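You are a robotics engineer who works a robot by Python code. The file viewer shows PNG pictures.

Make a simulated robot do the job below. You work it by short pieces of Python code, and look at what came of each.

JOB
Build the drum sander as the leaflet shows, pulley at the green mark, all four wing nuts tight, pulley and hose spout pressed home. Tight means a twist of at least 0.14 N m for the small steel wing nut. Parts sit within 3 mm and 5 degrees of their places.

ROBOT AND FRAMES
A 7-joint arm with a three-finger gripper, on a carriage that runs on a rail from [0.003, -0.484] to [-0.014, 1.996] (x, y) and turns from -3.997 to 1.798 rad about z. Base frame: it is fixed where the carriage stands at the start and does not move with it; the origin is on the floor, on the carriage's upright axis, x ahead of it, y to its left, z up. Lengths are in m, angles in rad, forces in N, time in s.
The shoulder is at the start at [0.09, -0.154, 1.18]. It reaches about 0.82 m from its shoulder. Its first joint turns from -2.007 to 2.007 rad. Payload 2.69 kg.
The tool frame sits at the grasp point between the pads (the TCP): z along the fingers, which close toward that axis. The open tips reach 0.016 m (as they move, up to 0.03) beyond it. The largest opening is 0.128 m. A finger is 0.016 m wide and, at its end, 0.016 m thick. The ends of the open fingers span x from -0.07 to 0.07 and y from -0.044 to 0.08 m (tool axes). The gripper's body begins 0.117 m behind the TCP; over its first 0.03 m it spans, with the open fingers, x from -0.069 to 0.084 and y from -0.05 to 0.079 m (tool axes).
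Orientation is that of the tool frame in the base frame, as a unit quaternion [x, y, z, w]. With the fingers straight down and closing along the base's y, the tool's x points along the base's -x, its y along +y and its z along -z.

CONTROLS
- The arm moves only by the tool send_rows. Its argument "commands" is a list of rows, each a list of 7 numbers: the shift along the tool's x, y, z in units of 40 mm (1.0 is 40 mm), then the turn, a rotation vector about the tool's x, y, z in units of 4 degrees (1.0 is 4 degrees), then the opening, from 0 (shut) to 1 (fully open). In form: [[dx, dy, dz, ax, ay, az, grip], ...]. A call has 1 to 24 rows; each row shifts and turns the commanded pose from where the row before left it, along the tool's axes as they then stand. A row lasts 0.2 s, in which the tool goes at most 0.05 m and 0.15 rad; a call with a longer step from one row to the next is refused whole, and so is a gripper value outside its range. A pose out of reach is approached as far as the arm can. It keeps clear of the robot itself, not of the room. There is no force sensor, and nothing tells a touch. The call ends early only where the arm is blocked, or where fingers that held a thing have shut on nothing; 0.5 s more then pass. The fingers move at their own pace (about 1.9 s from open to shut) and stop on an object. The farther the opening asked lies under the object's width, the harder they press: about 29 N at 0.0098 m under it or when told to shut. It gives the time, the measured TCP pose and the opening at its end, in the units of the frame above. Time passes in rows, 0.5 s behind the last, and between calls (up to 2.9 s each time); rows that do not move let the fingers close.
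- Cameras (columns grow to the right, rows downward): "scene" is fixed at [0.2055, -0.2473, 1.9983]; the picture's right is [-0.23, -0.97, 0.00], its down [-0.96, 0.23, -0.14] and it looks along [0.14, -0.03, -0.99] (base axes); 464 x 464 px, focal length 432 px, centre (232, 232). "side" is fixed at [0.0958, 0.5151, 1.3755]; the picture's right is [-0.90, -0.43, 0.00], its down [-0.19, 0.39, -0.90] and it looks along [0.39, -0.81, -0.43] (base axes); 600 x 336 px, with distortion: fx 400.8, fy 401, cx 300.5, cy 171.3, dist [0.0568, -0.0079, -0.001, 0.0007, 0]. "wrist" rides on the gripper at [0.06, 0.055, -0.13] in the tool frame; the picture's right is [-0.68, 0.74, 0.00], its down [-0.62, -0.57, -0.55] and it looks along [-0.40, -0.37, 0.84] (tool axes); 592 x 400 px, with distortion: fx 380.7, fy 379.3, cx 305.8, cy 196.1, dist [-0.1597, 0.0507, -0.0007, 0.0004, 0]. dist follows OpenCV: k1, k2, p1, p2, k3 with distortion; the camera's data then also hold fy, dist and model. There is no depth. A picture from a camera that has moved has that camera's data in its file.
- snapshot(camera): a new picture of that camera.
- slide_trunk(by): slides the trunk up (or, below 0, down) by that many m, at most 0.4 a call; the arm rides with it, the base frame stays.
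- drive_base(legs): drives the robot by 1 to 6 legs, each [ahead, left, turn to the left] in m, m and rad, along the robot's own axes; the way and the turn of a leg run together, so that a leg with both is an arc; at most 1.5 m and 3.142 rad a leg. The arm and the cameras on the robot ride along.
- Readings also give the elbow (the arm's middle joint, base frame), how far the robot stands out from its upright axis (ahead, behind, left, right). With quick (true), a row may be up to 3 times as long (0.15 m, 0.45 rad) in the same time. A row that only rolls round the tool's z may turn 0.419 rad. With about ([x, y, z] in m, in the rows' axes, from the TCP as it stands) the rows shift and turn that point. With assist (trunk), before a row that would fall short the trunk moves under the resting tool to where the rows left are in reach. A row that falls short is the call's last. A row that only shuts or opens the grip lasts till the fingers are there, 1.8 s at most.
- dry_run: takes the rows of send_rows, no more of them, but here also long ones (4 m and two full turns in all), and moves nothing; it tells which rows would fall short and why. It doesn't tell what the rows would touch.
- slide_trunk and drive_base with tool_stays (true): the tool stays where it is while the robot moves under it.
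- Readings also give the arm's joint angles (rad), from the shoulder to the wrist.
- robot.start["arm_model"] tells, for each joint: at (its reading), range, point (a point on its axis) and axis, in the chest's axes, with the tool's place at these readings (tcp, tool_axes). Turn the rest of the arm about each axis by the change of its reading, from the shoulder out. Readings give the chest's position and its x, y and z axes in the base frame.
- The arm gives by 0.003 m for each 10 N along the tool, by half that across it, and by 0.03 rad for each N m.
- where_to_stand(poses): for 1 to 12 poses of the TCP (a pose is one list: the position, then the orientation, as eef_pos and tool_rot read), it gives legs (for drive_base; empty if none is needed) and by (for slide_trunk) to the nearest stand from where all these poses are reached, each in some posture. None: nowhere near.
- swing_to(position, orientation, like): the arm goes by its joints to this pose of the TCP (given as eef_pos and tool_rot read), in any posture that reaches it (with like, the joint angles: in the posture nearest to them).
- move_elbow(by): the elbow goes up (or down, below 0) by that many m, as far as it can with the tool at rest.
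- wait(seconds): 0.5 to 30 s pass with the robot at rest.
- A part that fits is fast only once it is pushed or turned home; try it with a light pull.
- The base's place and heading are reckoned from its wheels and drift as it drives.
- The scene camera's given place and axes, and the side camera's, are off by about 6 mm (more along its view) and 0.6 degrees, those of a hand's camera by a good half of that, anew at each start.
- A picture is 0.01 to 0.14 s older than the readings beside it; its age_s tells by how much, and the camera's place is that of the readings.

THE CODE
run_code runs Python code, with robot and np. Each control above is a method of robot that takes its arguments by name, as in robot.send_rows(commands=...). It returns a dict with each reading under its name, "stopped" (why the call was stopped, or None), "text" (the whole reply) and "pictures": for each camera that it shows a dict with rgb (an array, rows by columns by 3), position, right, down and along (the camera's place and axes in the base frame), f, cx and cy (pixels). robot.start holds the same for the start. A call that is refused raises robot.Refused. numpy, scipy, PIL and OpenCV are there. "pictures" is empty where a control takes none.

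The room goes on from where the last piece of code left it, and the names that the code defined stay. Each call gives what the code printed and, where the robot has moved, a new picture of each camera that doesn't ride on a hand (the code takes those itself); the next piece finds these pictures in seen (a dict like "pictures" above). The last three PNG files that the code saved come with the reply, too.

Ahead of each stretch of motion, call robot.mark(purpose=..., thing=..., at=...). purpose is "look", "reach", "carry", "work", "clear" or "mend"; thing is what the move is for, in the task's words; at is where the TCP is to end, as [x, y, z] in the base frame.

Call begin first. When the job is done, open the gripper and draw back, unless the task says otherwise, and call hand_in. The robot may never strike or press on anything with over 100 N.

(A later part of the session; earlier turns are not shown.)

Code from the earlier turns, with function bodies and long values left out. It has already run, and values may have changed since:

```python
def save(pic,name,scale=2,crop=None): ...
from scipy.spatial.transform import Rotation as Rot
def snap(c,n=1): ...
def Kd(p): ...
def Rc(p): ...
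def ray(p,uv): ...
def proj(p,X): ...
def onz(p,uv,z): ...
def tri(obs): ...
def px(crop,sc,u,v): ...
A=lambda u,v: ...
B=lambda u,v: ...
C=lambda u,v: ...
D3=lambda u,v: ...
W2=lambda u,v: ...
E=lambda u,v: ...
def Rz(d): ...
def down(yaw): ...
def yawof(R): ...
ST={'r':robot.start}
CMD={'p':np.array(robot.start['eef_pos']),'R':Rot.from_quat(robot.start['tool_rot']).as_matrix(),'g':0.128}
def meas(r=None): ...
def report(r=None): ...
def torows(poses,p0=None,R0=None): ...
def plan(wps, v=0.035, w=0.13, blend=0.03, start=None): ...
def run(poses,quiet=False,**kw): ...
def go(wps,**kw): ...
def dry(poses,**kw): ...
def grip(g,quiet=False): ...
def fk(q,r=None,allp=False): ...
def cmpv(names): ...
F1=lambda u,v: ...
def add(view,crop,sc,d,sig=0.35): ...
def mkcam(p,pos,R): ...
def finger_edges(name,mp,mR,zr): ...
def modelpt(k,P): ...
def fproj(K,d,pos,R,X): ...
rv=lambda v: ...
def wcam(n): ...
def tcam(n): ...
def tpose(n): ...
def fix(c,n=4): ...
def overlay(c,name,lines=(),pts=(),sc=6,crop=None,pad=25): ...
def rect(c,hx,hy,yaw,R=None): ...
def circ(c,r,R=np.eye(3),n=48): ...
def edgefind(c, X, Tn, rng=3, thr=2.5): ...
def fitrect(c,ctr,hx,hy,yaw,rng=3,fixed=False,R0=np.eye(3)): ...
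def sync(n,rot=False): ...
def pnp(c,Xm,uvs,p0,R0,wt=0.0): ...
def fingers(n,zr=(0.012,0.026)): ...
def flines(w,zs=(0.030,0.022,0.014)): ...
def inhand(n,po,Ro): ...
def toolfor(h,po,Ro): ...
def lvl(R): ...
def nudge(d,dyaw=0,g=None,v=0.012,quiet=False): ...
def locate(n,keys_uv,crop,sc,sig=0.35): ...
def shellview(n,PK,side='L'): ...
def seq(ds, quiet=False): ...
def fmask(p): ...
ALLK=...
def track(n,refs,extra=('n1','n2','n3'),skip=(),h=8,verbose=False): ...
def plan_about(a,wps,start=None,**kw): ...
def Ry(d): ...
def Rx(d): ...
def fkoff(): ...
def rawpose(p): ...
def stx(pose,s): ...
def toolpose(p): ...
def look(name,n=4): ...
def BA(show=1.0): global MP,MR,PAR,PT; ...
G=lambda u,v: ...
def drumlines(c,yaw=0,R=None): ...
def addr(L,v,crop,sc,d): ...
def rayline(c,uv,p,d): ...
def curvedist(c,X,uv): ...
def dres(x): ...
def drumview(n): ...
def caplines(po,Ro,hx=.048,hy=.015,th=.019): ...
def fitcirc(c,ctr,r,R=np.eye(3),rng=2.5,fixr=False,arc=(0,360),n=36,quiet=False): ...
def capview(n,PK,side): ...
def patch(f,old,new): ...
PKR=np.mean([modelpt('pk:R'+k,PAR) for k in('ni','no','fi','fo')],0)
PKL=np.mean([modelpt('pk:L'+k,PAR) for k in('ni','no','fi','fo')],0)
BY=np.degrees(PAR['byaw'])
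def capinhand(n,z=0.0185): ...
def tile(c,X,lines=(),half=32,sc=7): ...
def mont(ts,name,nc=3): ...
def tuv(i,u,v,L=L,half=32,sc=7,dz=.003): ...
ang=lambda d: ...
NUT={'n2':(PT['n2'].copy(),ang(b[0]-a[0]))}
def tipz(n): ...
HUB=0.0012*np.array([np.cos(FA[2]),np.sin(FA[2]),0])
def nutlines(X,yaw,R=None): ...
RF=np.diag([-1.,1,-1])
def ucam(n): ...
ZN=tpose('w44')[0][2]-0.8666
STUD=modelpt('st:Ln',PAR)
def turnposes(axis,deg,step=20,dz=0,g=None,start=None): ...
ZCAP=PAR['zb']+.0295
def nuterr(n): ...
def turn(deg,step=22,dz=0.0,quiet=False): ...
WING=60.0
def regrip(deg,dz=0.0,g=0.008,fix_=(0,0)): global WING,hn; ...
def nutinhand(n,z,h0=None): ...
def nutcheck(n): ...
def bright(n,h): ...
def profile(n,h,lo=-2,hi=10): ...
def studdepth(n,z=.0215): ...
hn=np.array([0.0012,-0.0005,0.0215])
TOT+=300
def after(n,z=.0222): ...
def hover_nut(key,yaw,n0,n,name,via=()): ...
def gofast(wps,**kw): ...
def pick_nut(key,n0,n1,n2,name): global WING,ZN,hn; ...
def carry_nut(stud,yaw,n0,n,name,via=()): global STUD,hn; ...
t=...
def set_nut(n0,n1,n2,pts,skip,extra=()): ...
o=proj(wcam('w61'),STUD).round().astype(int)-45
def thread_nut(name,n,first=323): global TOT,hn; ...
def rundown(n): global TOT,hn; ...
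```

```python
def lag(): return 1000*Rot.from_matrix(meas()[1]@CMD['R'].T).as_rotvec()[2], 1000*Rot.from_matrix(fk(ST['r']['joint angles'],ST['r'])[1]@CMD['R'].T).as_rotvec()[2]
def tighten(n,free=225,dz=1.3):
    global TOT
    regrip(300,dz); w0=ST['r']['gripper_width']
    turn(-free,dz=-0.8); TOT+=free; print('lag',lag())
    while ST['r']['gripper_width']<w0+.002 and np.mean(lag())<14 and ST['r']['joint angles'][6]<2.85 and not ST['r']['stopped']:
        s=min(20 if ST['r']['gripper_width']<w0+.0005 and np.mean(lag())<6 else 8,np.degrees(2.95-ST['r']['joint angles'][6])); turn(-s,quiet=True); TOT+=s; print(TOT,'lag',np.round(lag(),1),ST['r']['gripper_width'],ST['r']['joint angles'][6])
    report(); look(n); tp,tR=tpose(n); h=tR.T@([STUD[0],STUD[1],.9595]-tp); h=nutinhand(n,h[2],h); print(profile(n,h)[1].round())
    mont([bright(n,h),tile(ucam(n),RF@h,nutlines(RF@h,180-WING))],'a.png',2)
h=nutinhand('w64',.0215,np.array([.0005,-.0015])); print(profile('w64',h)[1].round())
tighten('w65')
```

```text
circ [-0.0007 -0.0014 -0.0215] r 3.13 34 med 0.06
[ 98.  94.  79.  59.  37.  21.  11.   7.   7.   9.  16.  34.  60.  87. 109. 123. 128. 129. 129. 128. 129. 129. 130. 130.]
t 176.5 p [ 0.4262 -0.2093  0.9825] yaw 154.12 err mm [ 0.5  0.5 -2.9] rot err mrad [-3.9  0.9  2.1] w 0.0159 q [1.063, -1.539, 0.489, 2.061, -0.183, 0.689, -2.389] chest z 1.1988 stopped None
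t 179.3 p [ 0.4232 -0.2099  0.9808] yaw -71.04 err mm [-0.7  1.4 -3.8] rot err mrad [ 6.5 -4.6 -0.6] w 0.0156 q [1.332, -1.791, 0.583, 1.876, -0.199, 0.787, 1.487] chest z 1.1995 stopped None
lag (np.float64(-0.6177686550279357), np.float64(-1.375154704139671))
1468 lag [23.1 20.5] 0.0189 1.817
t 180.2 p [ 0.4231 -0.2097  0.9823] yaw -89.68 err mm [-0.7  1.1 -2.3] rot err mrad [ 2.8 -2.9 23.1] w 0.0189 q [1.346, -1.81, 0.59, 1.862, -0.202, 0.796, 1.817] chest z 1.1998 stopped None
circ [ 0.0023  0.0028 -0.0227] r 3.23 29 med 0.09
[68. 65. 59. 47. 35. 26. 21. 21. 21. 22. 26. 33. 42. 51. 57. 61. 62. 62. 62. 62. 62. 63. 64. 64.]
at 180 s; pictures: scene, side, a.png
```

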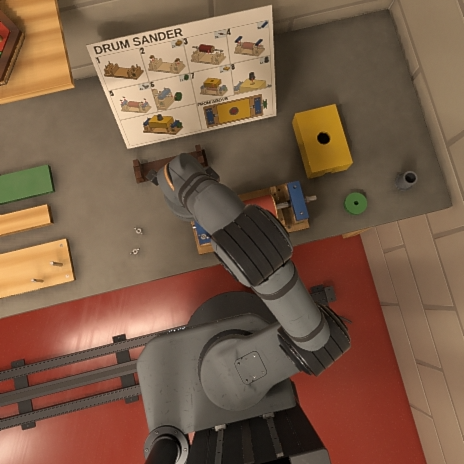

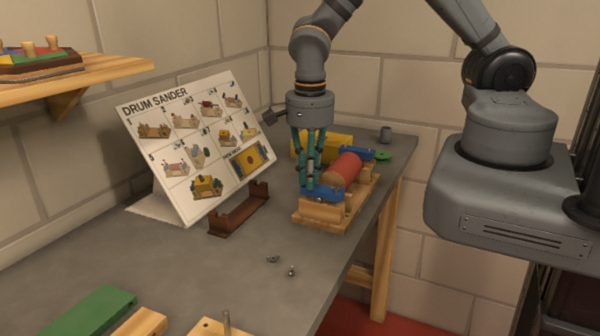

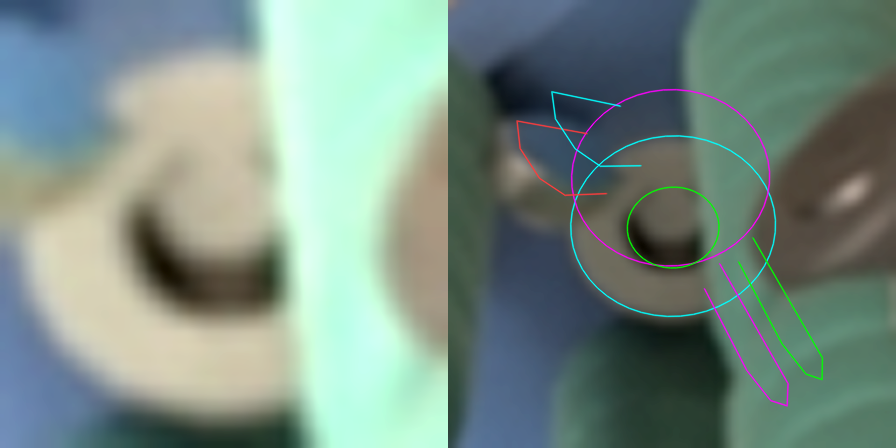

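```python
def release_nut(name,n):
    robot.mark(purpose='clear',thing=name,at=list(CMD['p']+[0,0,.03]))
    seq([(0,0,0.8,6,0.036),(0,0,0,0,0.036)])
    look(n); X,_=fitcirc(wcam(n),[STUD[0],STUD[1],.9595],.003,rng=4); print(X-STUD); return tile(wcam(n),X,half=45)
t=[release_nut('second wing nut','w66')]
t.append(hover_nut('n4',-14,'w66','w67','third wing nut')); mont(t,'a.png',2)
```

```text
t 181.0 p [ 0.426  -0.2112  0.9823] yaw -85.38 err mm [ 2.2 -0.4 -3.1] rot err mrad [-4.1 -4.4 -6.6] w 0.0363 q [1.33, -1.792, 0.588, 1.862, -0.216, 0.803, 1.747] chest z 1.2004 stopped None
circ [ 0.4245 -0.2115  0.9595] r 3.16 36 med 0.05
[-0.0006 -0.0005  0.0033]
t 184.0 p [ 0.375  -0.0232  0.9191] yaw -13.89 err mm [ 0.2 -0.1 -0.9] rot err mrad [-3.7  2.5  1.8] w 0.0276 q [0.927, -1.904, 0.81, 1.74, -0.183, 0.695, 1.042] chest z 1.2004 stopped None
circ [ 0.3745 -0.0236  0.8666] r 3.04 36 med 0.01
at 184 s; pictures: scene, side, a.png
```

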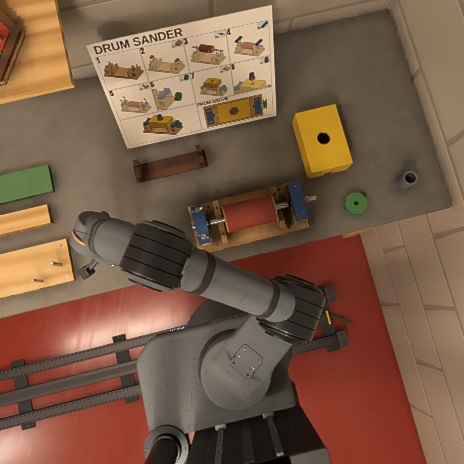

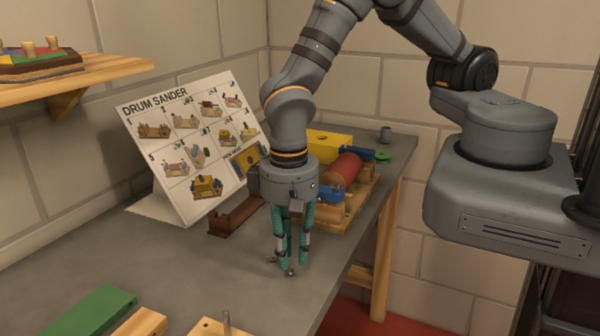

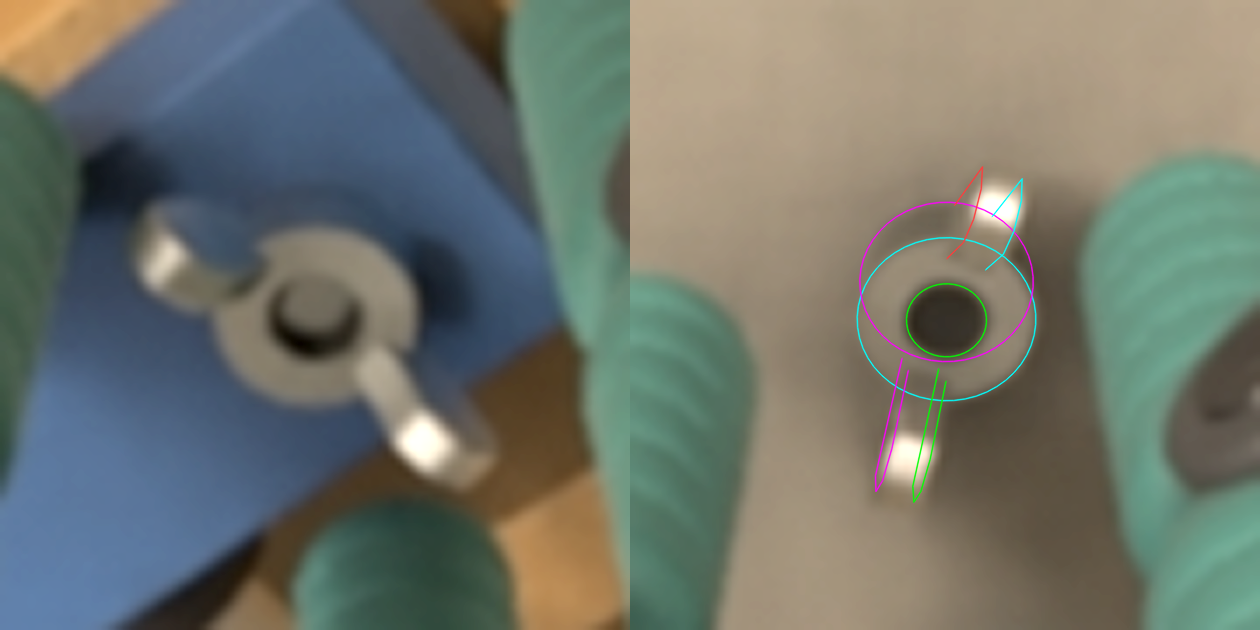

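```python
t=[pick_nut('n4','w67','w68','w69','third wing nut')]
s=modelpt('st:Rn',PAR); pl=plan([((CMD['p'][0],CMD['p'][1],1.03),down(40),None),((s[0],s[1],1.03),down(118),None),((s[0],s[1],0.987),down(124),None)])
dry(pl+turnposes(s,-323,start=pl[-1]))
if 0.0138<ST['r']['gripper_width']<0.0168 and np.linalg.norm((hn-HUB)[:2])<.002: t+=carry_nut('st:Rn',124,'w69','w70','third wing nut')
mont(t,'a.png')
```

```text
t 185.1 p [ 0.3767 -0.0227  0.8896] yaw -13.89 err mm [ 1.   0.5 -0.1] rot err mrad [-6.   0.7  1.8] w 0.025 q [0.93, -1.904, 0.888, 1.728, -0.162, 0.616, 1.061] chest z 1.2004 stopped None
circ [ 0.3741 -0.0235  0.8666] r 3.09 36 med 0.00
in tool [ 0.0019 -0.0008  0.0233]
t 186.3 p [ 0.3767 -0.0227  0.8895] yaw -13.89 err mm [ 1.   0.5 -0.2] rot err mrad [-6.   0.7  1.8] w 0.0154 q [0.93, -1.904, 0.888, 1.728, -0.162, 0.616, 1.061] chest z 1.2004 stopped None
circ [-0.0012 -0.0006 -0.0232] r 3.11 36 med 0.05
every row is in reach
t 191.3 p [ 0.3557 -0.4608  1.0079] yaw 124.05 err mm [-1.7 -0.1  0. ] rot err mrad [0.9 1.8 0.9] w 0.0154 q [1.524, -1.243, 0.361, 2.152, -0.194, 0.731, -2.634] chest z 1.2001 stopped None
circ [-0.0013 -0.0005 -0.0232] r 3.27 34 med 0.05
at 191 s; pictures: scene, side, b.png, a.png
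```

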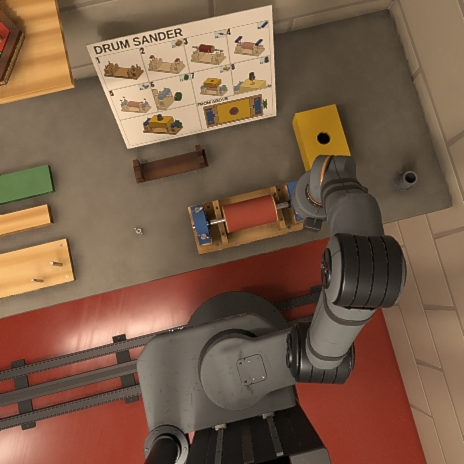

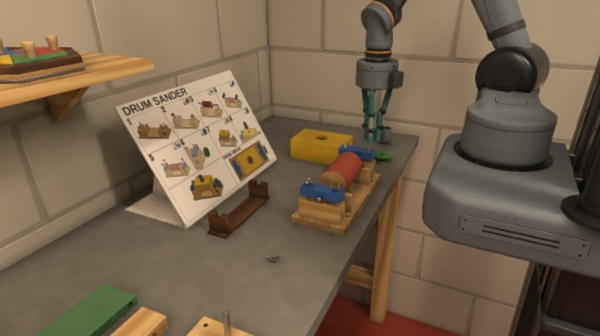

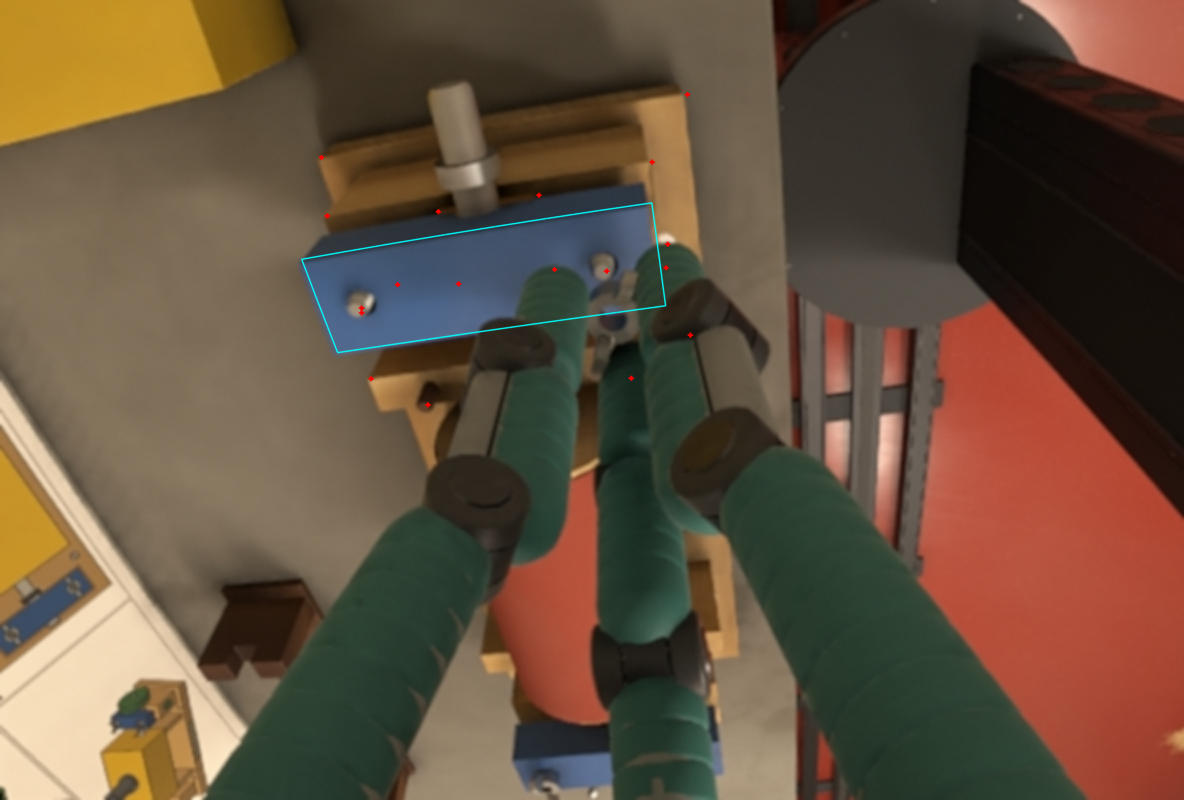

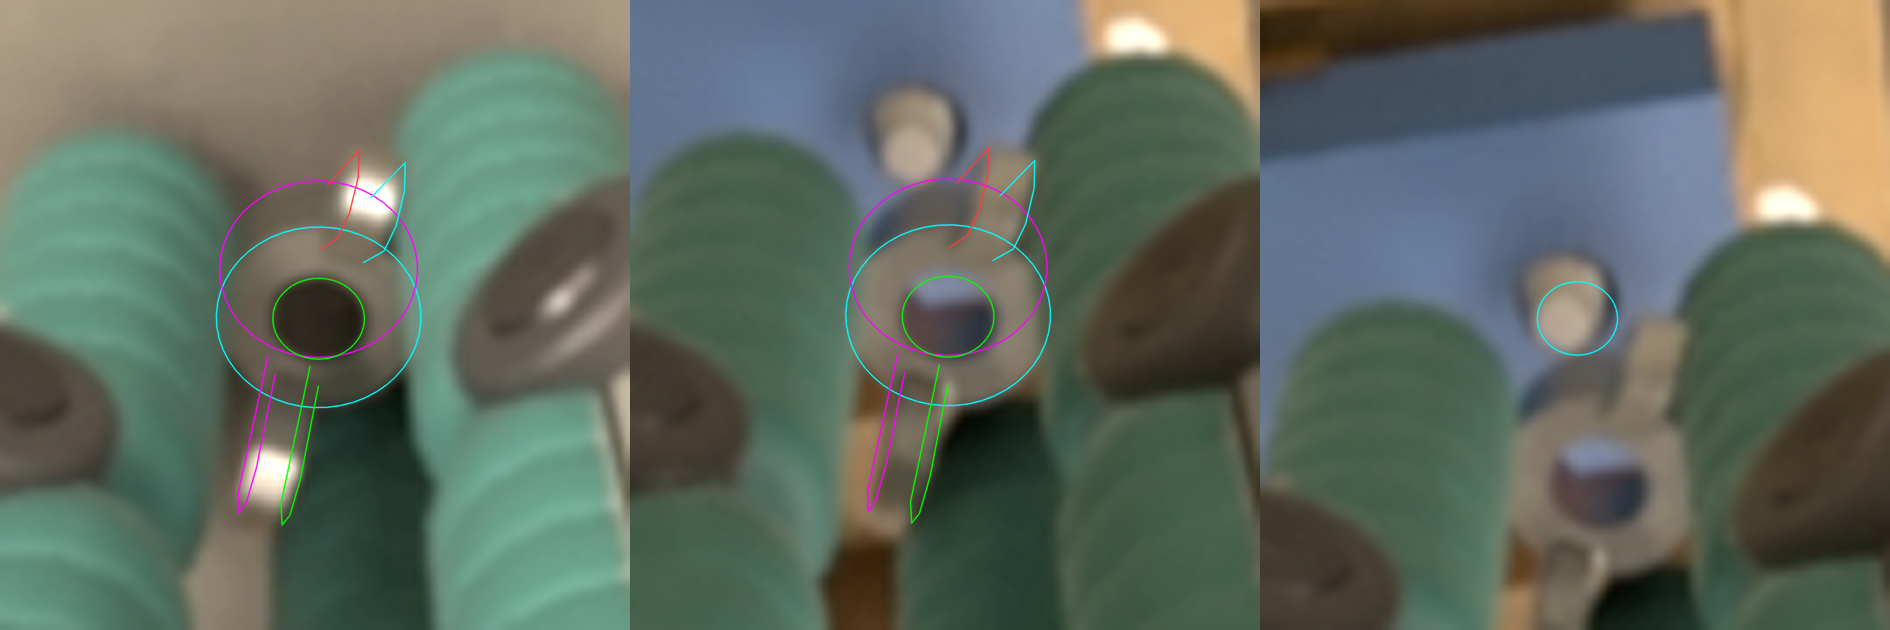

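```python
def set_nut(n0,n1,n2,pts,skip,extra=()):
    PT['S']=STUD+[0,0,.0007]; locate(n0,pts,(0,0),1); e=nuterr(n0); sync(n0); a=float(np.clip(np.degrees(ST['r']['joint angles'][6]+2.80),0,20))
    seq([(-e[0]*.6,-e[1]*.6,-5,a*.35),(-e[0]*.35,-e[1]*.35,-8,a*.4),(0,0,-(e[2]-2.7-13),a*.25)])
    look(n1); track(n1,[n0],extra=extra,skip=skip); e=nuterr(n1); sync(n1)
    if np.linalg.norm(e[:2])>1.6: print('off'); return
    seq([(-e[0]*.8,-e[1]*.8,-(e[2]-1.2)),(0,0,-1.3),(0,0,-1.5)])
    look(n2); track(n2,[n1],extra=extra,skip=skip); e=nuterr(n2); h=nutinhand(n2,ZN); print('tcp-cmd',1000*(tpose(n2)[0]-CMD['p']))
    mont([bright(n2,h),tile(ucam(n2),RF@h,nutlines(RF@h,120))],'a.png',2)
o=proj(wcam('w70'),STUD).round().astype(int)-45
set_nut('w70','w71','w72',{'S':px(o,7,1563-1260,321),'pl:Rn':W2(685,94),'pl:Rf':W2(319,157),'bk:Rfo':W2(325,215),'wl:Rfo':W2(369,378.5),'dt:Rf':W2(426,404.5),'h4':W2(223,89),'T:h4b':W2(299,54)},('pk','st:Rn','bk:Rni','bk:Rfi','sc','dt:Rn','wl:Rn','st:L','dt:L','wl:L','bk:L','pl:L'),('h4','T:h4b'))
```

```text
locate [-0.9  0.2 -0.1 -0.4  0.1 -2.3] [ 0.2  0.2 -0.4 -0.  -0.2  0.4 -0.5  0.6 -0.3  0.2 -0.4  0.2  1.5 -0.2 -0.1 -1.4]
nut bottom - stud top mm [-2.58 -0.51 20.94]
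t 192.2 p [ 0.3577 -0.4591  0.9901] yaw 133.12 err mm [0.4 1.5 0.5] rot err mrad [-1.   2.6 -6.8] w 0.0154 q [1.525, -1.25, 0.417, 2.162, -0.175, 0.654, -2.766] chest z 1.2001 stopped None
track w71 4 pts, corr [-1.1 -1.3 -0.7  0.5 -0.3  0. ] med px 0.15 tcp [ 0.3573 -0.4612  0.9893] rot [-2.2  2.8] yaw 133.21
nut bottom - stud top mm [-0.03 -0.44  2.38]
t 192.9 p [ 0.3574 -0.459   0.987 ] yaw 133.08 err mm [0.1 1.8 1.7] rot err mrad [-6.8 -5.8 -7.6] w 0.0148 q [1.532, -1.258, 0.421, 2.173, -0.168, 0.63, -2.756] chest z 1.2001 stopped None
track w72 5 pts, corr [-0.5 -1.4  0.1 -0.6  0.6 -0.6] med px 0.16 tcp [ 0.3569 -0.461   0.9871] rot [-6.1 -3.7] yaw 133.09
nut bottom - stud top mm [-0.21 -0.35  0.2 ]
circ [-0.0014 -0.0004 -0.0232] r 3.08 36 med 0.04
tcp-cmd [-0.4047 -0.1448  1.7847]
at 193 s; pictures: scene, side, a.png
```

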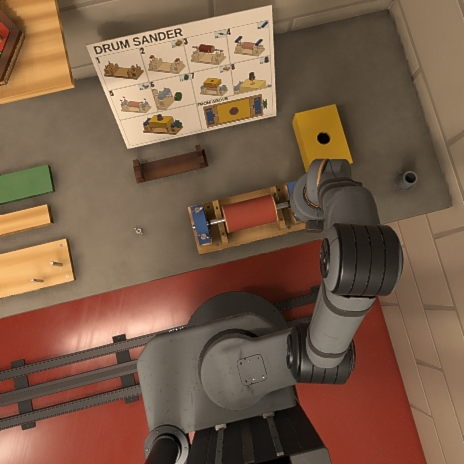

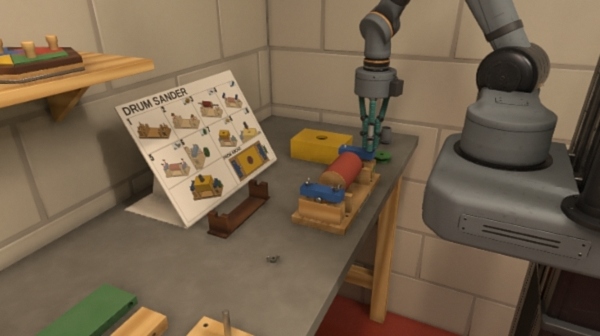

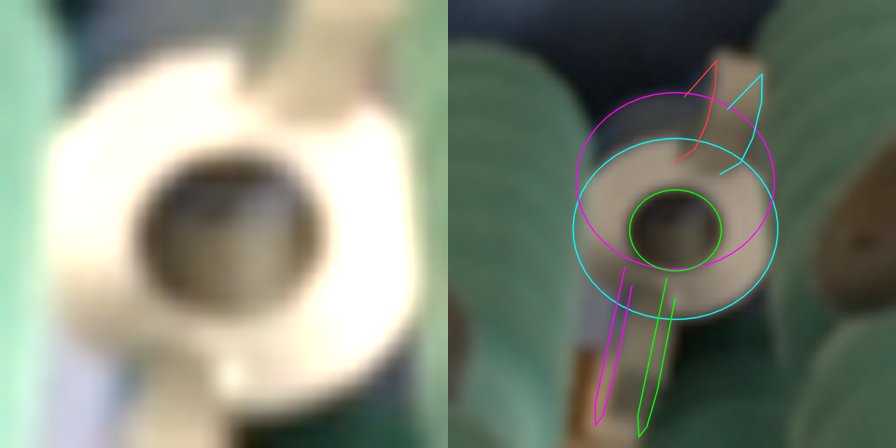

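```python
def after(n,z=.0215):
    look(n); tp,tR=tpose(n); h=tR.T@([STUD[0],STUD[1],.9606]-tp); best=None
    h=nutinhand(n,h[2],h); print(profile(n,h)[1].round(),tp,'TOT',TOT,'WING',WING)
    return [bright(n,h),tile(ucam(n),RF@h,nutlines(RF@h,180-WING))]
thread_nut('third wing nut','w73')
```

```text
t 196.5 p [ 0.357  -0.4608  0.9854] yaw 170.24 err mm [-0.2  0.9  0.9] rot err mrad [ 1.7 -4.2 -4.7] w 0.015 q [1.375, -1.059, 0.372, 2.274, -0.143, 0.571, 2.845] chest z 1.1991 stopped None
t 196.8 p [ 0.357  -0.4608  0.9855] yaw 170.24 err mm [-0.2  0.9 -2.2] rot err mrad [ 3.8 -2.3 -4.7] w 0.015 q [1.374, -1.058, 0.368, 2.274, -0.145, 0.574, 2.843] chest z 1.1983 stopped None
circ [-0.0015 -0.0001 -0.0232] r 2.98 36 med 0.00
pull: rose 9.999999999998899e-05 3.0955045413394444e-05 [0.0002 0.0005 0.    ]
t 201.6 p [ 0.3598 -0.4587  0.9861] yaw 110.36 err mm [ 0.   2.3 -0.1] rot err mrad [-0.5  2.8 -2.6] w 0.0158 q [1.499, -1.22, 0.419, 2.173, -0.166, 0.641, -2.368] chest z 1.1976 stopped None
t 205.0 p [ 0.3583 -0.4596  0.9854] yaw 170.37 err mm [-0.5  0.6  0.2] rot err mrad [-3.7  4.3 -2.5] w 0.0158 q [1.379, -1.079, 0.379, 2.258, -0.162, 0.586, 2.866] chest z 1.1977 stopped None
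t 210.4 p [ 0.3588 -0.463   0.9844] yaw 110.62 err mm [ 0.4 -0.4 -1.2] rot err mrad [ 3.3 -2.3  1.8] w 0.0149 q [1.517, -1.229, 0.429, 2.171, -0.157, 0.625, -2.382] chest z 1.1988 stopped None
t 213.8 p [ 0.3615 -0.4609  0.9843] yaw 170.36 err mm [ 1.9  1.3 -0.3] rot err mrad [ 0.5  6.  -2.7] w 0.0156 q [1.372, -1.059, 0.391, 2.253, -0.154, 0.585, 2.847] chest z 1.1988 stopped None
t 219.1 p [ 0.3589 -0.4601  0.984 ] yaw 110.20 err mm [ 1.2  0.5 -1. ] rot err mrad [-4.4  0.6 -5.4] w 0.0148 q [1.497, -1.216, 0.422, 2.189, -0.166, 0.616, -2.358] chest z 1.1987 stopped None
t 222.5 p [ 0.3569 -0.4616  0.9826] yaw 170.36 err mm [-0.5  0.2 -1.4] rot err mrad [ 3.7 -4.3 -2.7] w 0.0143 q [1.368, -1.049, 0.382, 2.276, -0.136, 0.557, 2.84] chest z 1.2006 stopped None
circ [-0.0015 -0.0011 -0.0229] r 2.58 31 med 0.11
[109.  99.  80.  55.  31.  15.   7.   7.  14.  28.  51.  78. 106. 129. 147. 158. 163. 164. 164. 165. 165. 166. 167. 169.] [ 0.3573 -0.4617  0.9835] TOT 1223 WING 60.0
at 222 s; pictures: scene, side, a.png
```

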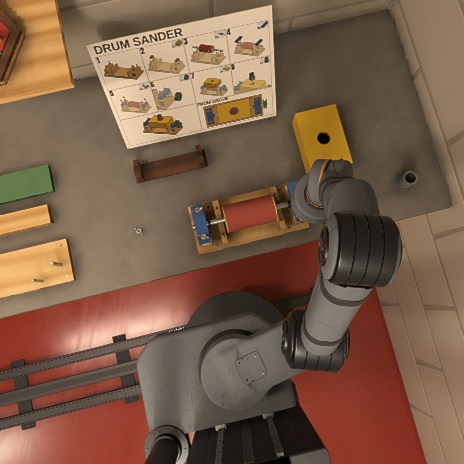

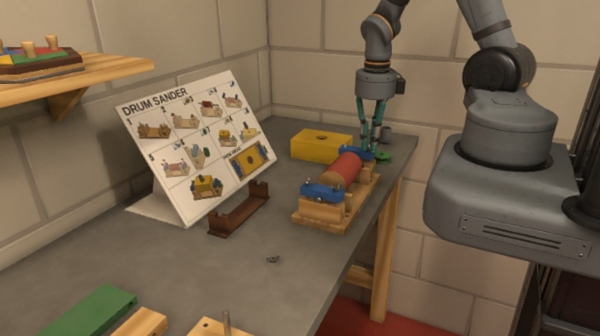

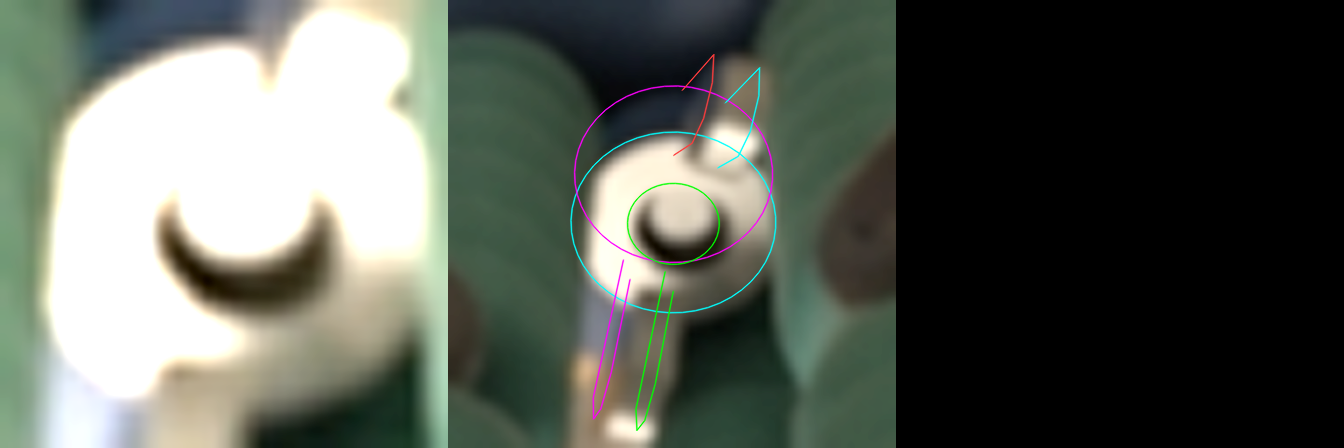

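```python
tighten('w74',free=205,dz=0.8)
```

```text
t 227.8 p [ 0.3599 -0.4616  0.9839] yaw 110.52 err mm [ 0.1 -0.6 -0.9] rot err mrad [-4.9  3.4  0.2] w 0.0157 q [1.534, -1.264, 0.44, 2.154, -0.173, 0.635, -2.356] chest z 1.1991 stopped None
t 230.4 p [ 0.3571 -0.4619  0.9825] yaw -94.46 err mm [-0.3 -0.6 -1.5] rot err mrad [-0.2 -5.7  0.5] w 0.016 q [1.461, -1.166, 0.408, 2.224, -0.15, 0.585, 1.203] chest z 1.2011 stopped None
lag (np.float64(0.5368250495255705), np.float64(-1.3748673615248381))
1448 lag [17.1 15.3] 0.0176 1.548
t 231.2 p [ 0.356  -0.4602  0.9852] yaw -113.51 err mm [-1.5  0.7  1.2] rot err mrad [-4.4 -0.5 17.1] w 0.0176 q [1.436, -1.143, 0.4, 2.241, -0.157, 0.576, 1.548] chest z 1.2011 stopped None
circ [ 0.0002  0.0019 -0.0248] r 3.03 36 med 0.04
[100.  96.  86.  72.  54.  38.  25.  19.  18.  21.  28.  41.  56.  70.  82.  90.  94.  96.  96.  96.  95.  95.  95.  96.]
at 231 s; pictures: scene, side, a.png
```

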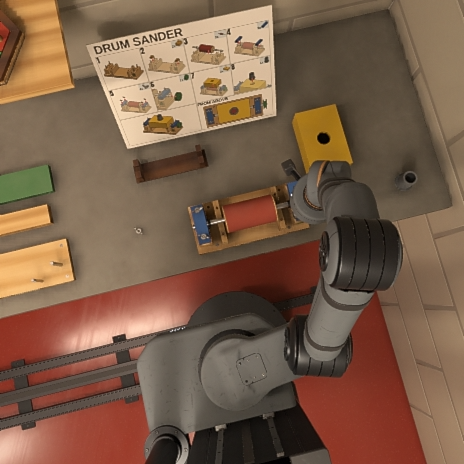

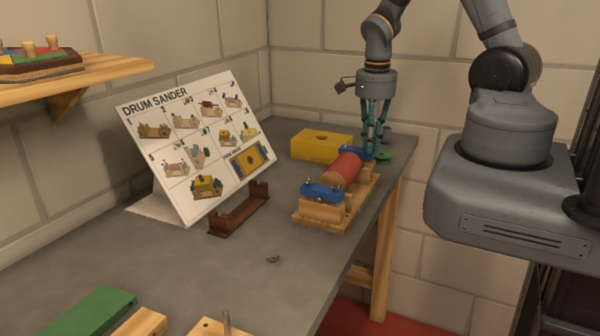

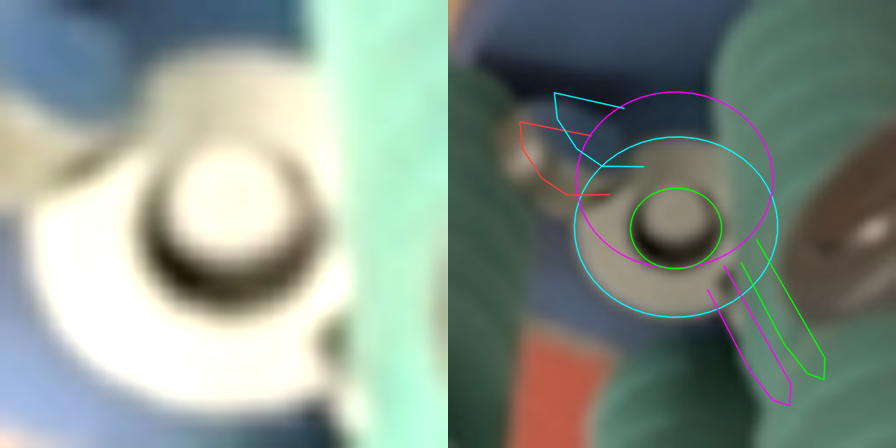

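```python
t=[release_nut('third wing nut','w75')]
t.append(hover_nut('n3',-79.7,'w75','w76','fourth wing nut')); mont(t,'a.png',2)
```

```text
t 232.1 p [ 0.3588 -0.4593  0.9845] yaw -108.71 err mm [ 1.3  1.6 -0.3] rot err mrad [-5.1  3.7 -3.9] w 0.0361 q [1.428, -1.138, 0.4, 2.232, -0.164, 0.592, 1.464] chest z 1.2011 stopped None
circ [ 0.3587 -0.4622  0.9595] r 3.17 36 med 0.04
[ 0.0002 -0.0009  0.0033]
t 236.3 p [ 0.4279 -0.0471  0.919 ] yaw -79.77 err mm [ 1.3 -2.4 -1. ] rot err mrad [-4.1 -1.8 -1.3] w 0.0291 q [0.698, -1.545, 0.764, 1.864, -0.159, 0.595, 2.089] chest z 1.2014 stopped None
circ [ 0.4253 -0.0441  0.8665] r 2.98 36 med 0.00
at 236 s; pictures: scene, side, a.png
```

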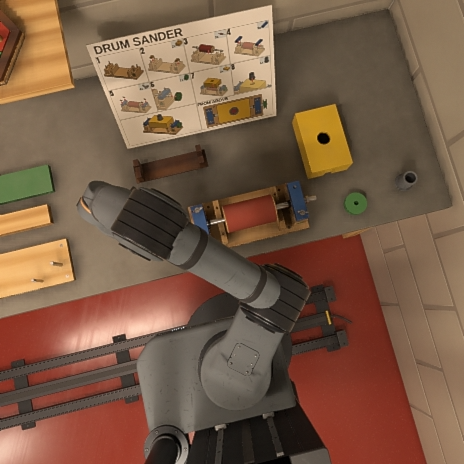

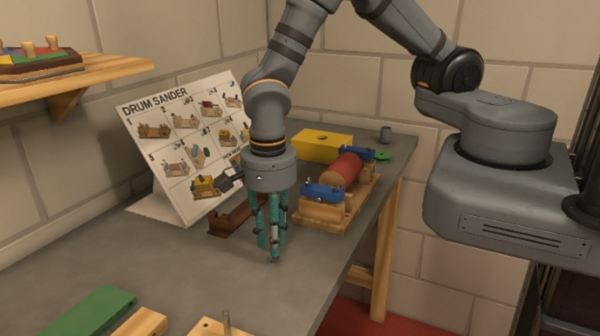

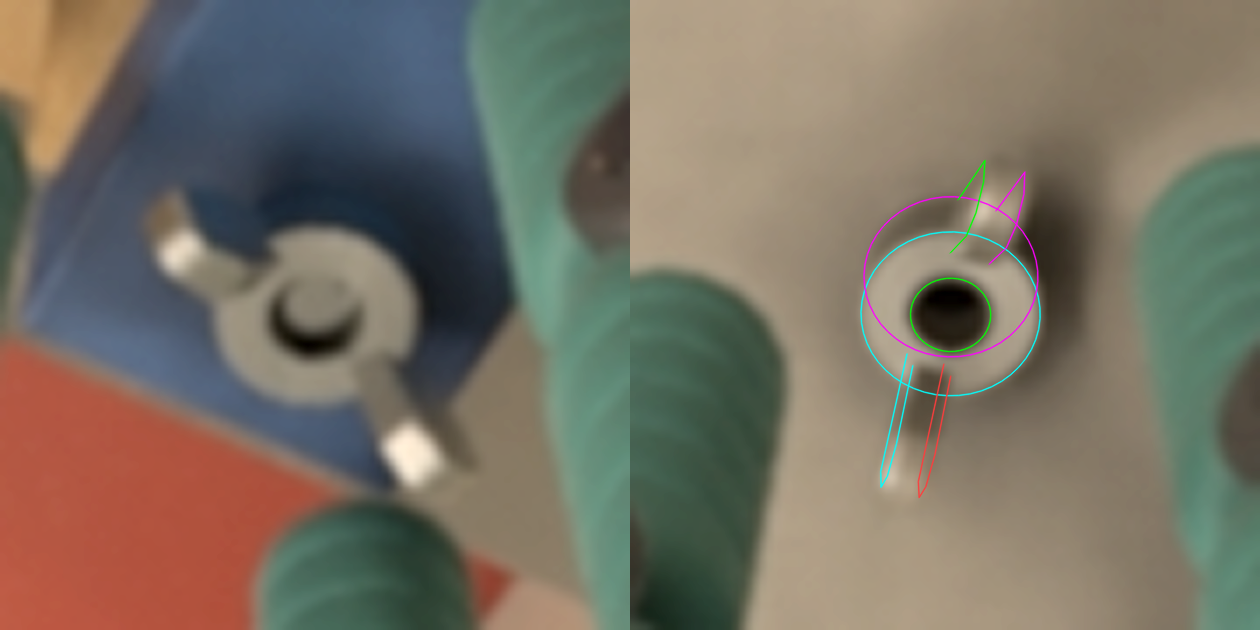

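```python
t=[pick_nut('n3','w76','w77','w78','fourth wing nut')]
if 0.0138<ST['r']['gripper_width']<0.0168 and np.linalg.norm((hn-HUB)[:2])<.002: t+=carry_nut('st:Rf',122,'w78','w79','fourth wing nut')
mont(t,'a.png')
```

```text
t 237.3 p [ 0.4266 -0.0419  0.89  ] yaw -79.77 err mm [0.5 3.1 0.3] rot err mrad [-5.6 -0.5 -1.3] w 0.0253 q [0.696, -1.553, 0.846, 1.852, -0.141, 0.517, 2.124] chest z 1.2014 stopped None
circ [ 0.4257 -0.0433  0.8665] r 3.01 36 med 0.05
in tool [-0.0008 -0.0001  0.0237]
t 238.2 p [ 0.4274 -0.0445  0.8901] yaw -79.77 err mm [0.6 1.9 0.9] rot err mrad [-4.1 -1.8 -1.3] w 0.0146 q [0.7, -1.552, 0.846, 1.854, -0.141, 0.515, 2.119] chest z 1.2014 stopped None
circ [-0.0007 -0.0011 -0.0234] r 3.05 36 med 0.06
t 244.6 p [ 0.4234 -0.4615  1.0082] yaw 121.85 err mm [-1.7 -0.5  0.1] rot err mrad [ 0.2  4.5 -2.7] w 0.0146 q [1.293, -1.021, 0.442, 2.0, -0.215, 0.813, -2.615] chest z 1.1991 stopped None
circ [-0.0006 -0.0011 -0.0234] r 3.29 36 med 0.09
at 245 s; pictures: scene, side, b.png, a.png
```

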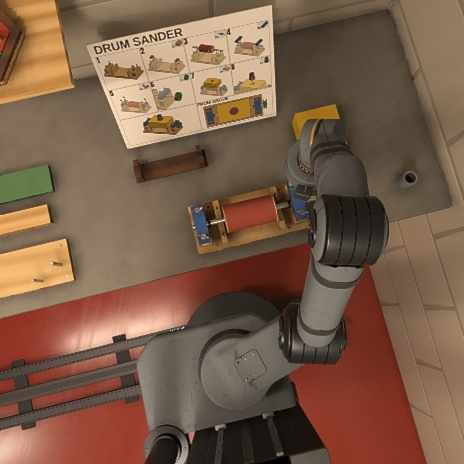

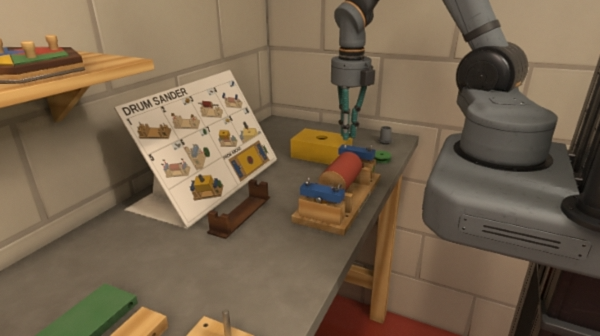

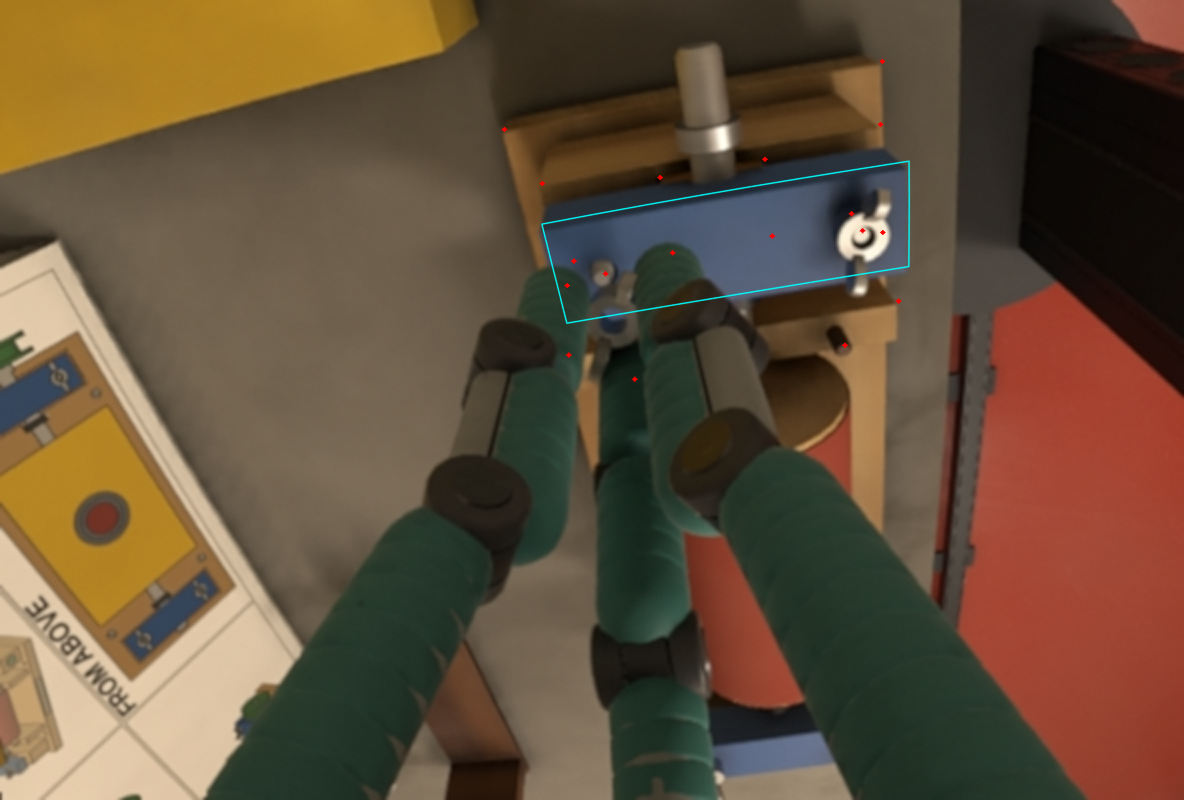

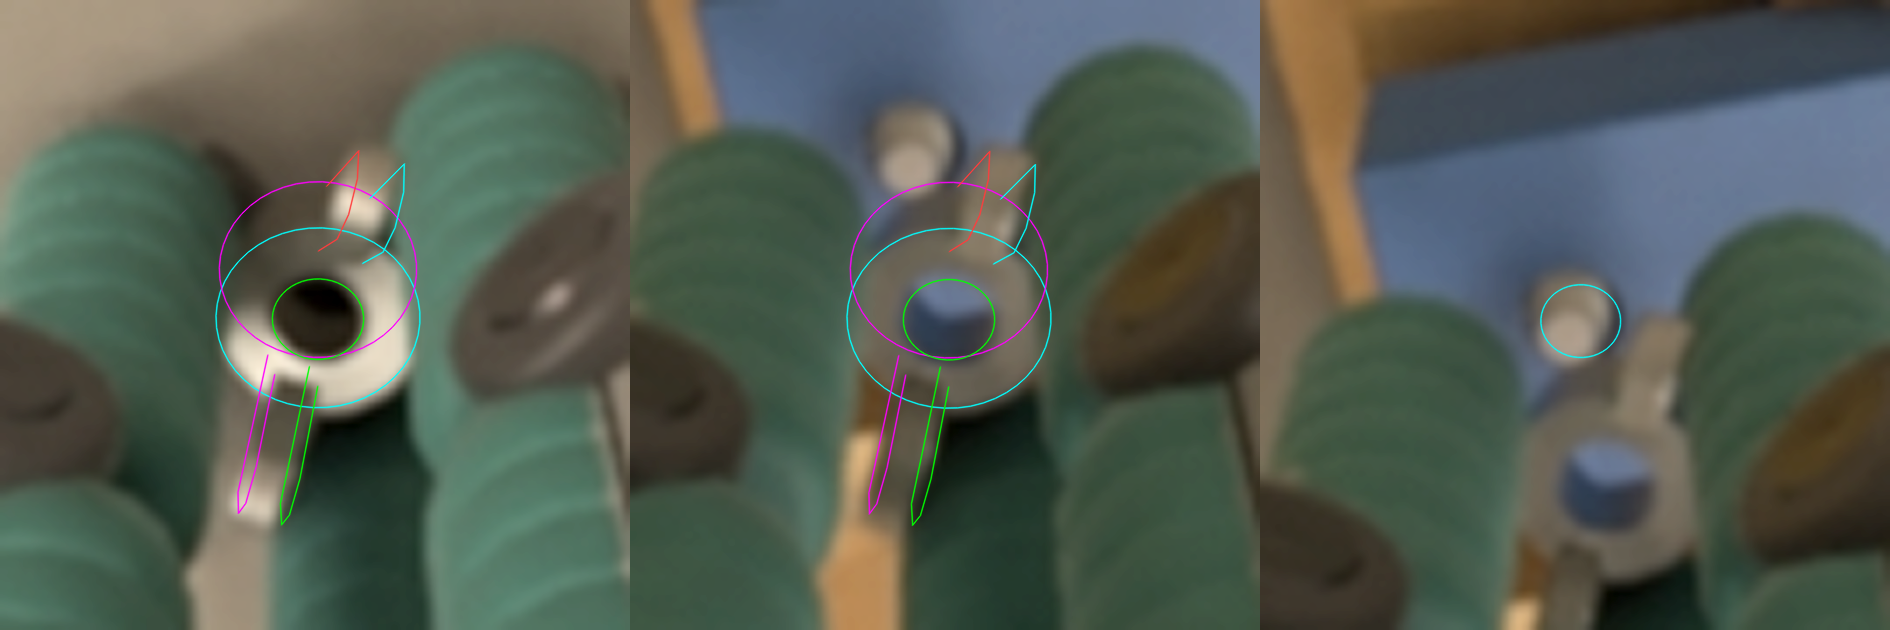

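```python
o=proj(wcam('w79'),STUD).round().astype(int)-45
set_nut('w79','w80','w81',{'S':px(o,7,1568-1260,336),'pl:Rn':W2(880.5,62),'pl:Rf':W2(502.5,129.5),'bk:Rfo':W2(540,185),'bk:Rno':W2(879,125),'wl:Rno':W2(896.5,302),'dt:Rn':W2(843,346.5)},('pk','st:Rf','bk:Rni','bk:Rfi','sc','dt:Rf','wl:Rf','st:L','dt:L','wl:L','bk:L','pl:L'),('h4','T:h4b'))
```

```text
locate [-0.7 -0.2 -0.7  0.5 -0.4 -0.2] [ 0.5 -0.5  0.1 -0.  -0.2  0.3 -0.2 -0.1 -0.2  0.2  0.1  0.1 -0.   0. ]
nut bottom - stud top mm [-2.78 -0.99 20.82]
t 245.5 p [ 0.4266 -0.4607  0.9902] yaw 132.35 err mm [1.5 0.4 0.4] rot err mrad [-1.6 -3.7 -4.3] w 0.0146 q [1.302, -1.035, 0.492, 2.009, -0.195, 0.74, -2.768] chest z 1.1991 stopped None
track w80 3 pts, corr [ 0.1 -0.4 -0.5  0.2  0.4  0.1] med px 0.10 tcp [ 0.426  -0.4612  0.9898] rot [-1.8 -2.4] yaw 132.40
nut bottom - stud top mm [0.88 0.02 2.75]
t 246.3 p [ 0.4256 -0.4601  0.9857] yaw 132.20 err mm [0.3 1.1 0.2] rot err mrad [-6.1 -3.9 -6.9] w 0.0157 q [1.304, -1.04, 0.499, 2.018, -0.192, 0.719, -2.756] chest z 1.1991 stopped None
track w81 6 pts, corr [-0.6 -0.   0.4 -0.   0.5  0.8] med px 0.22 tcp [ 0.4252 -0.4604  0.9865] rot [-5.8 -3.6] yaw 132.32
nut bottom - stud top mm [ 0.14  0.68 -0.6 ]
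circ [-0.0004 -0.0014 -0.0234] r 3.16 36 med 0.04
tcp-cmd [-0.0728  0.8018  1.0008]
at 246 s; pictures: scene, side, a.png
```

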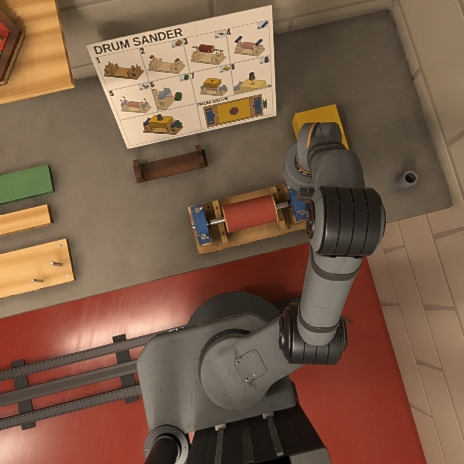

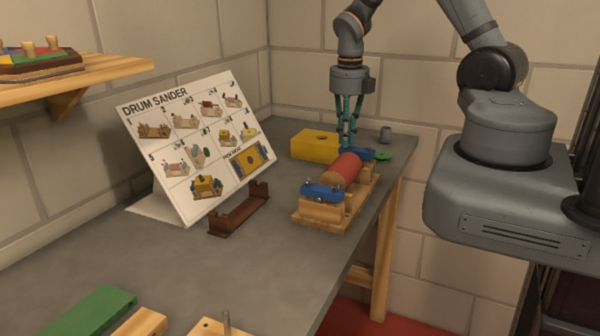

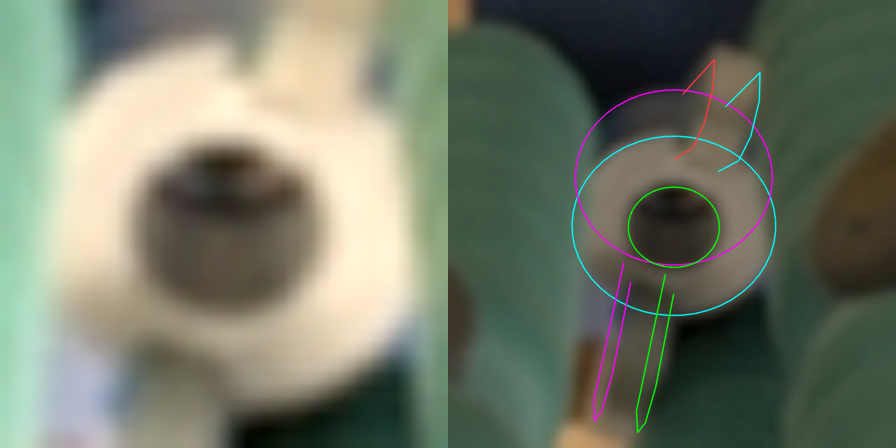

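```python
robot.mark(purpose='work',thing='fourth wing nut',at=list(CMD['p']-[0,0,.003]))
turn(-323,dz=-1.6); TOT=323; z0=meas()[0][2]
seq([(0,0,3.8)]); dz=meas()[0][2]-z0; look('w82p'); h=nutinhand('w82p',ZN); print('pull: rose',dz,h-hn); print(profile('w82p',h)[1].round())
if dz<0.0012: rundown('w82')
else: mont([bright('w82p',h),tile(ucam('w82p'),RF@h,nutlines(RF@h,120))],'a.png',2)
```

```text
t 250.0 p [ 0.4261 -0.4614  0.9855] yaw 169.33 err mm [0.4 0.5 1.6] rot err mrad [-2.4 -3.8 -4.7] w 0.0152 q [0.974, -0.59, 0.417, 2.19, -0.157, 0.616, 2.784] chest z 1.199 stopped None
t 250.4 p [ 0.4261 -0.4614  0.9856] yaw 169.45 err mm [ 0.4  0.5 -2.1] rot err mrad [-2.2 -1.8 -2.7] w 0.0152 q [0.972, -0.59, 0.412, 2.192, -0.161, 0.62, 2.786] chest z 1.1992 stopped None
circ [-0.0005 -0.0014 -0.0234] r 3.03 36 med 0.05
pull: rose 9.999999999998899e-05 [-0.0002 -0.0004  0.    ]
[43. 47. 48. 46. 40. 34. 29. 27. 26. 25. 25. 24. 23. 23. 22. 21. 20. 19. 19. 18. 17. 17. 16. 14.]
t 255.7 p [ 0.4281 -0.459   0.9863] yaw 109.12 err mm [0.4 1.6 0.1] rot err mrad [-3.3  2.3 -8.3] w 0.016 q [1.272, -1.005, 0.499, 2.018, -0.195, 0.726, -2.356] chest z 1.1999 stopped None
t 259.3 p [ 0.4267 -0.4591  0.9868] yaw 169.09 err mm [-0.   0.7  1.6] rot err mrad [-6.2 -1.4 -8.9] w 0.016 q [0.93, -0.541, 0.41, 2.206, -0.164, 0.609, 2.789] chest z 1.2 stopped None
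t 264.1 p [ 0.4259 -0.4615  0.9852] yaw 109.38 err mm [-0.3  0.7 -0.4] rot err mrad [ 1.2  1.6 -3.9] w 0.0152 q [1.321, -1.054, 0.517, 1.99, -0.19, 0.738, -2.372] chest z 1.1994 stopped None
t 267.6 p [ 0.4281 -0.4624  0.9849] yaw 169.56 err mm [ 0.7 -0.6  0.3] rot err mrad [-1.8  2.2 -0.7] w 0.0146 q [0.984, -0.609, 0.431, 2.175, -0.161, 0.623, 2.787] chest z 1.2003 stopped None
t 272.8 p [ 0.4266 -0.4593  0.9849] yaw 109.63 err mm [ 1.1  0.8 -0.1] rot err mrad [-7.4 -7.   0.5] w 0.0158 q [1.306, -1.045, 0.504, 2.019, -0.19, 0.707, -2.354] chest z 1.1996 stopped None
t 276.2 p [ 0.4259 -0.4612  0.9831] yaw 169.45 err mm [ 0.6  0.2 -0.9] rot err mrad [-0.4 -4.  -2.7] w 0.0146 q [0.956, -0.567, 0.419, 2.201, -0.152, 0.6, 2.777] chest z 1.1999 stopped None
circ [-0.0011 -0.0006 -0.023 ] r 3.13 33 med 0.06
[ 54.  54.  49.  40.  28.  17.   9.   7.   8.  12.  22.  40.  62.  85. 106. 121. 131. 136. 138. 138. 138. 140. 141. 142.] [ 0.4257 -0.4608  0.9836] TOT 1223 WING 60.0
at 276 s; pictures: scene, side, a.png
```

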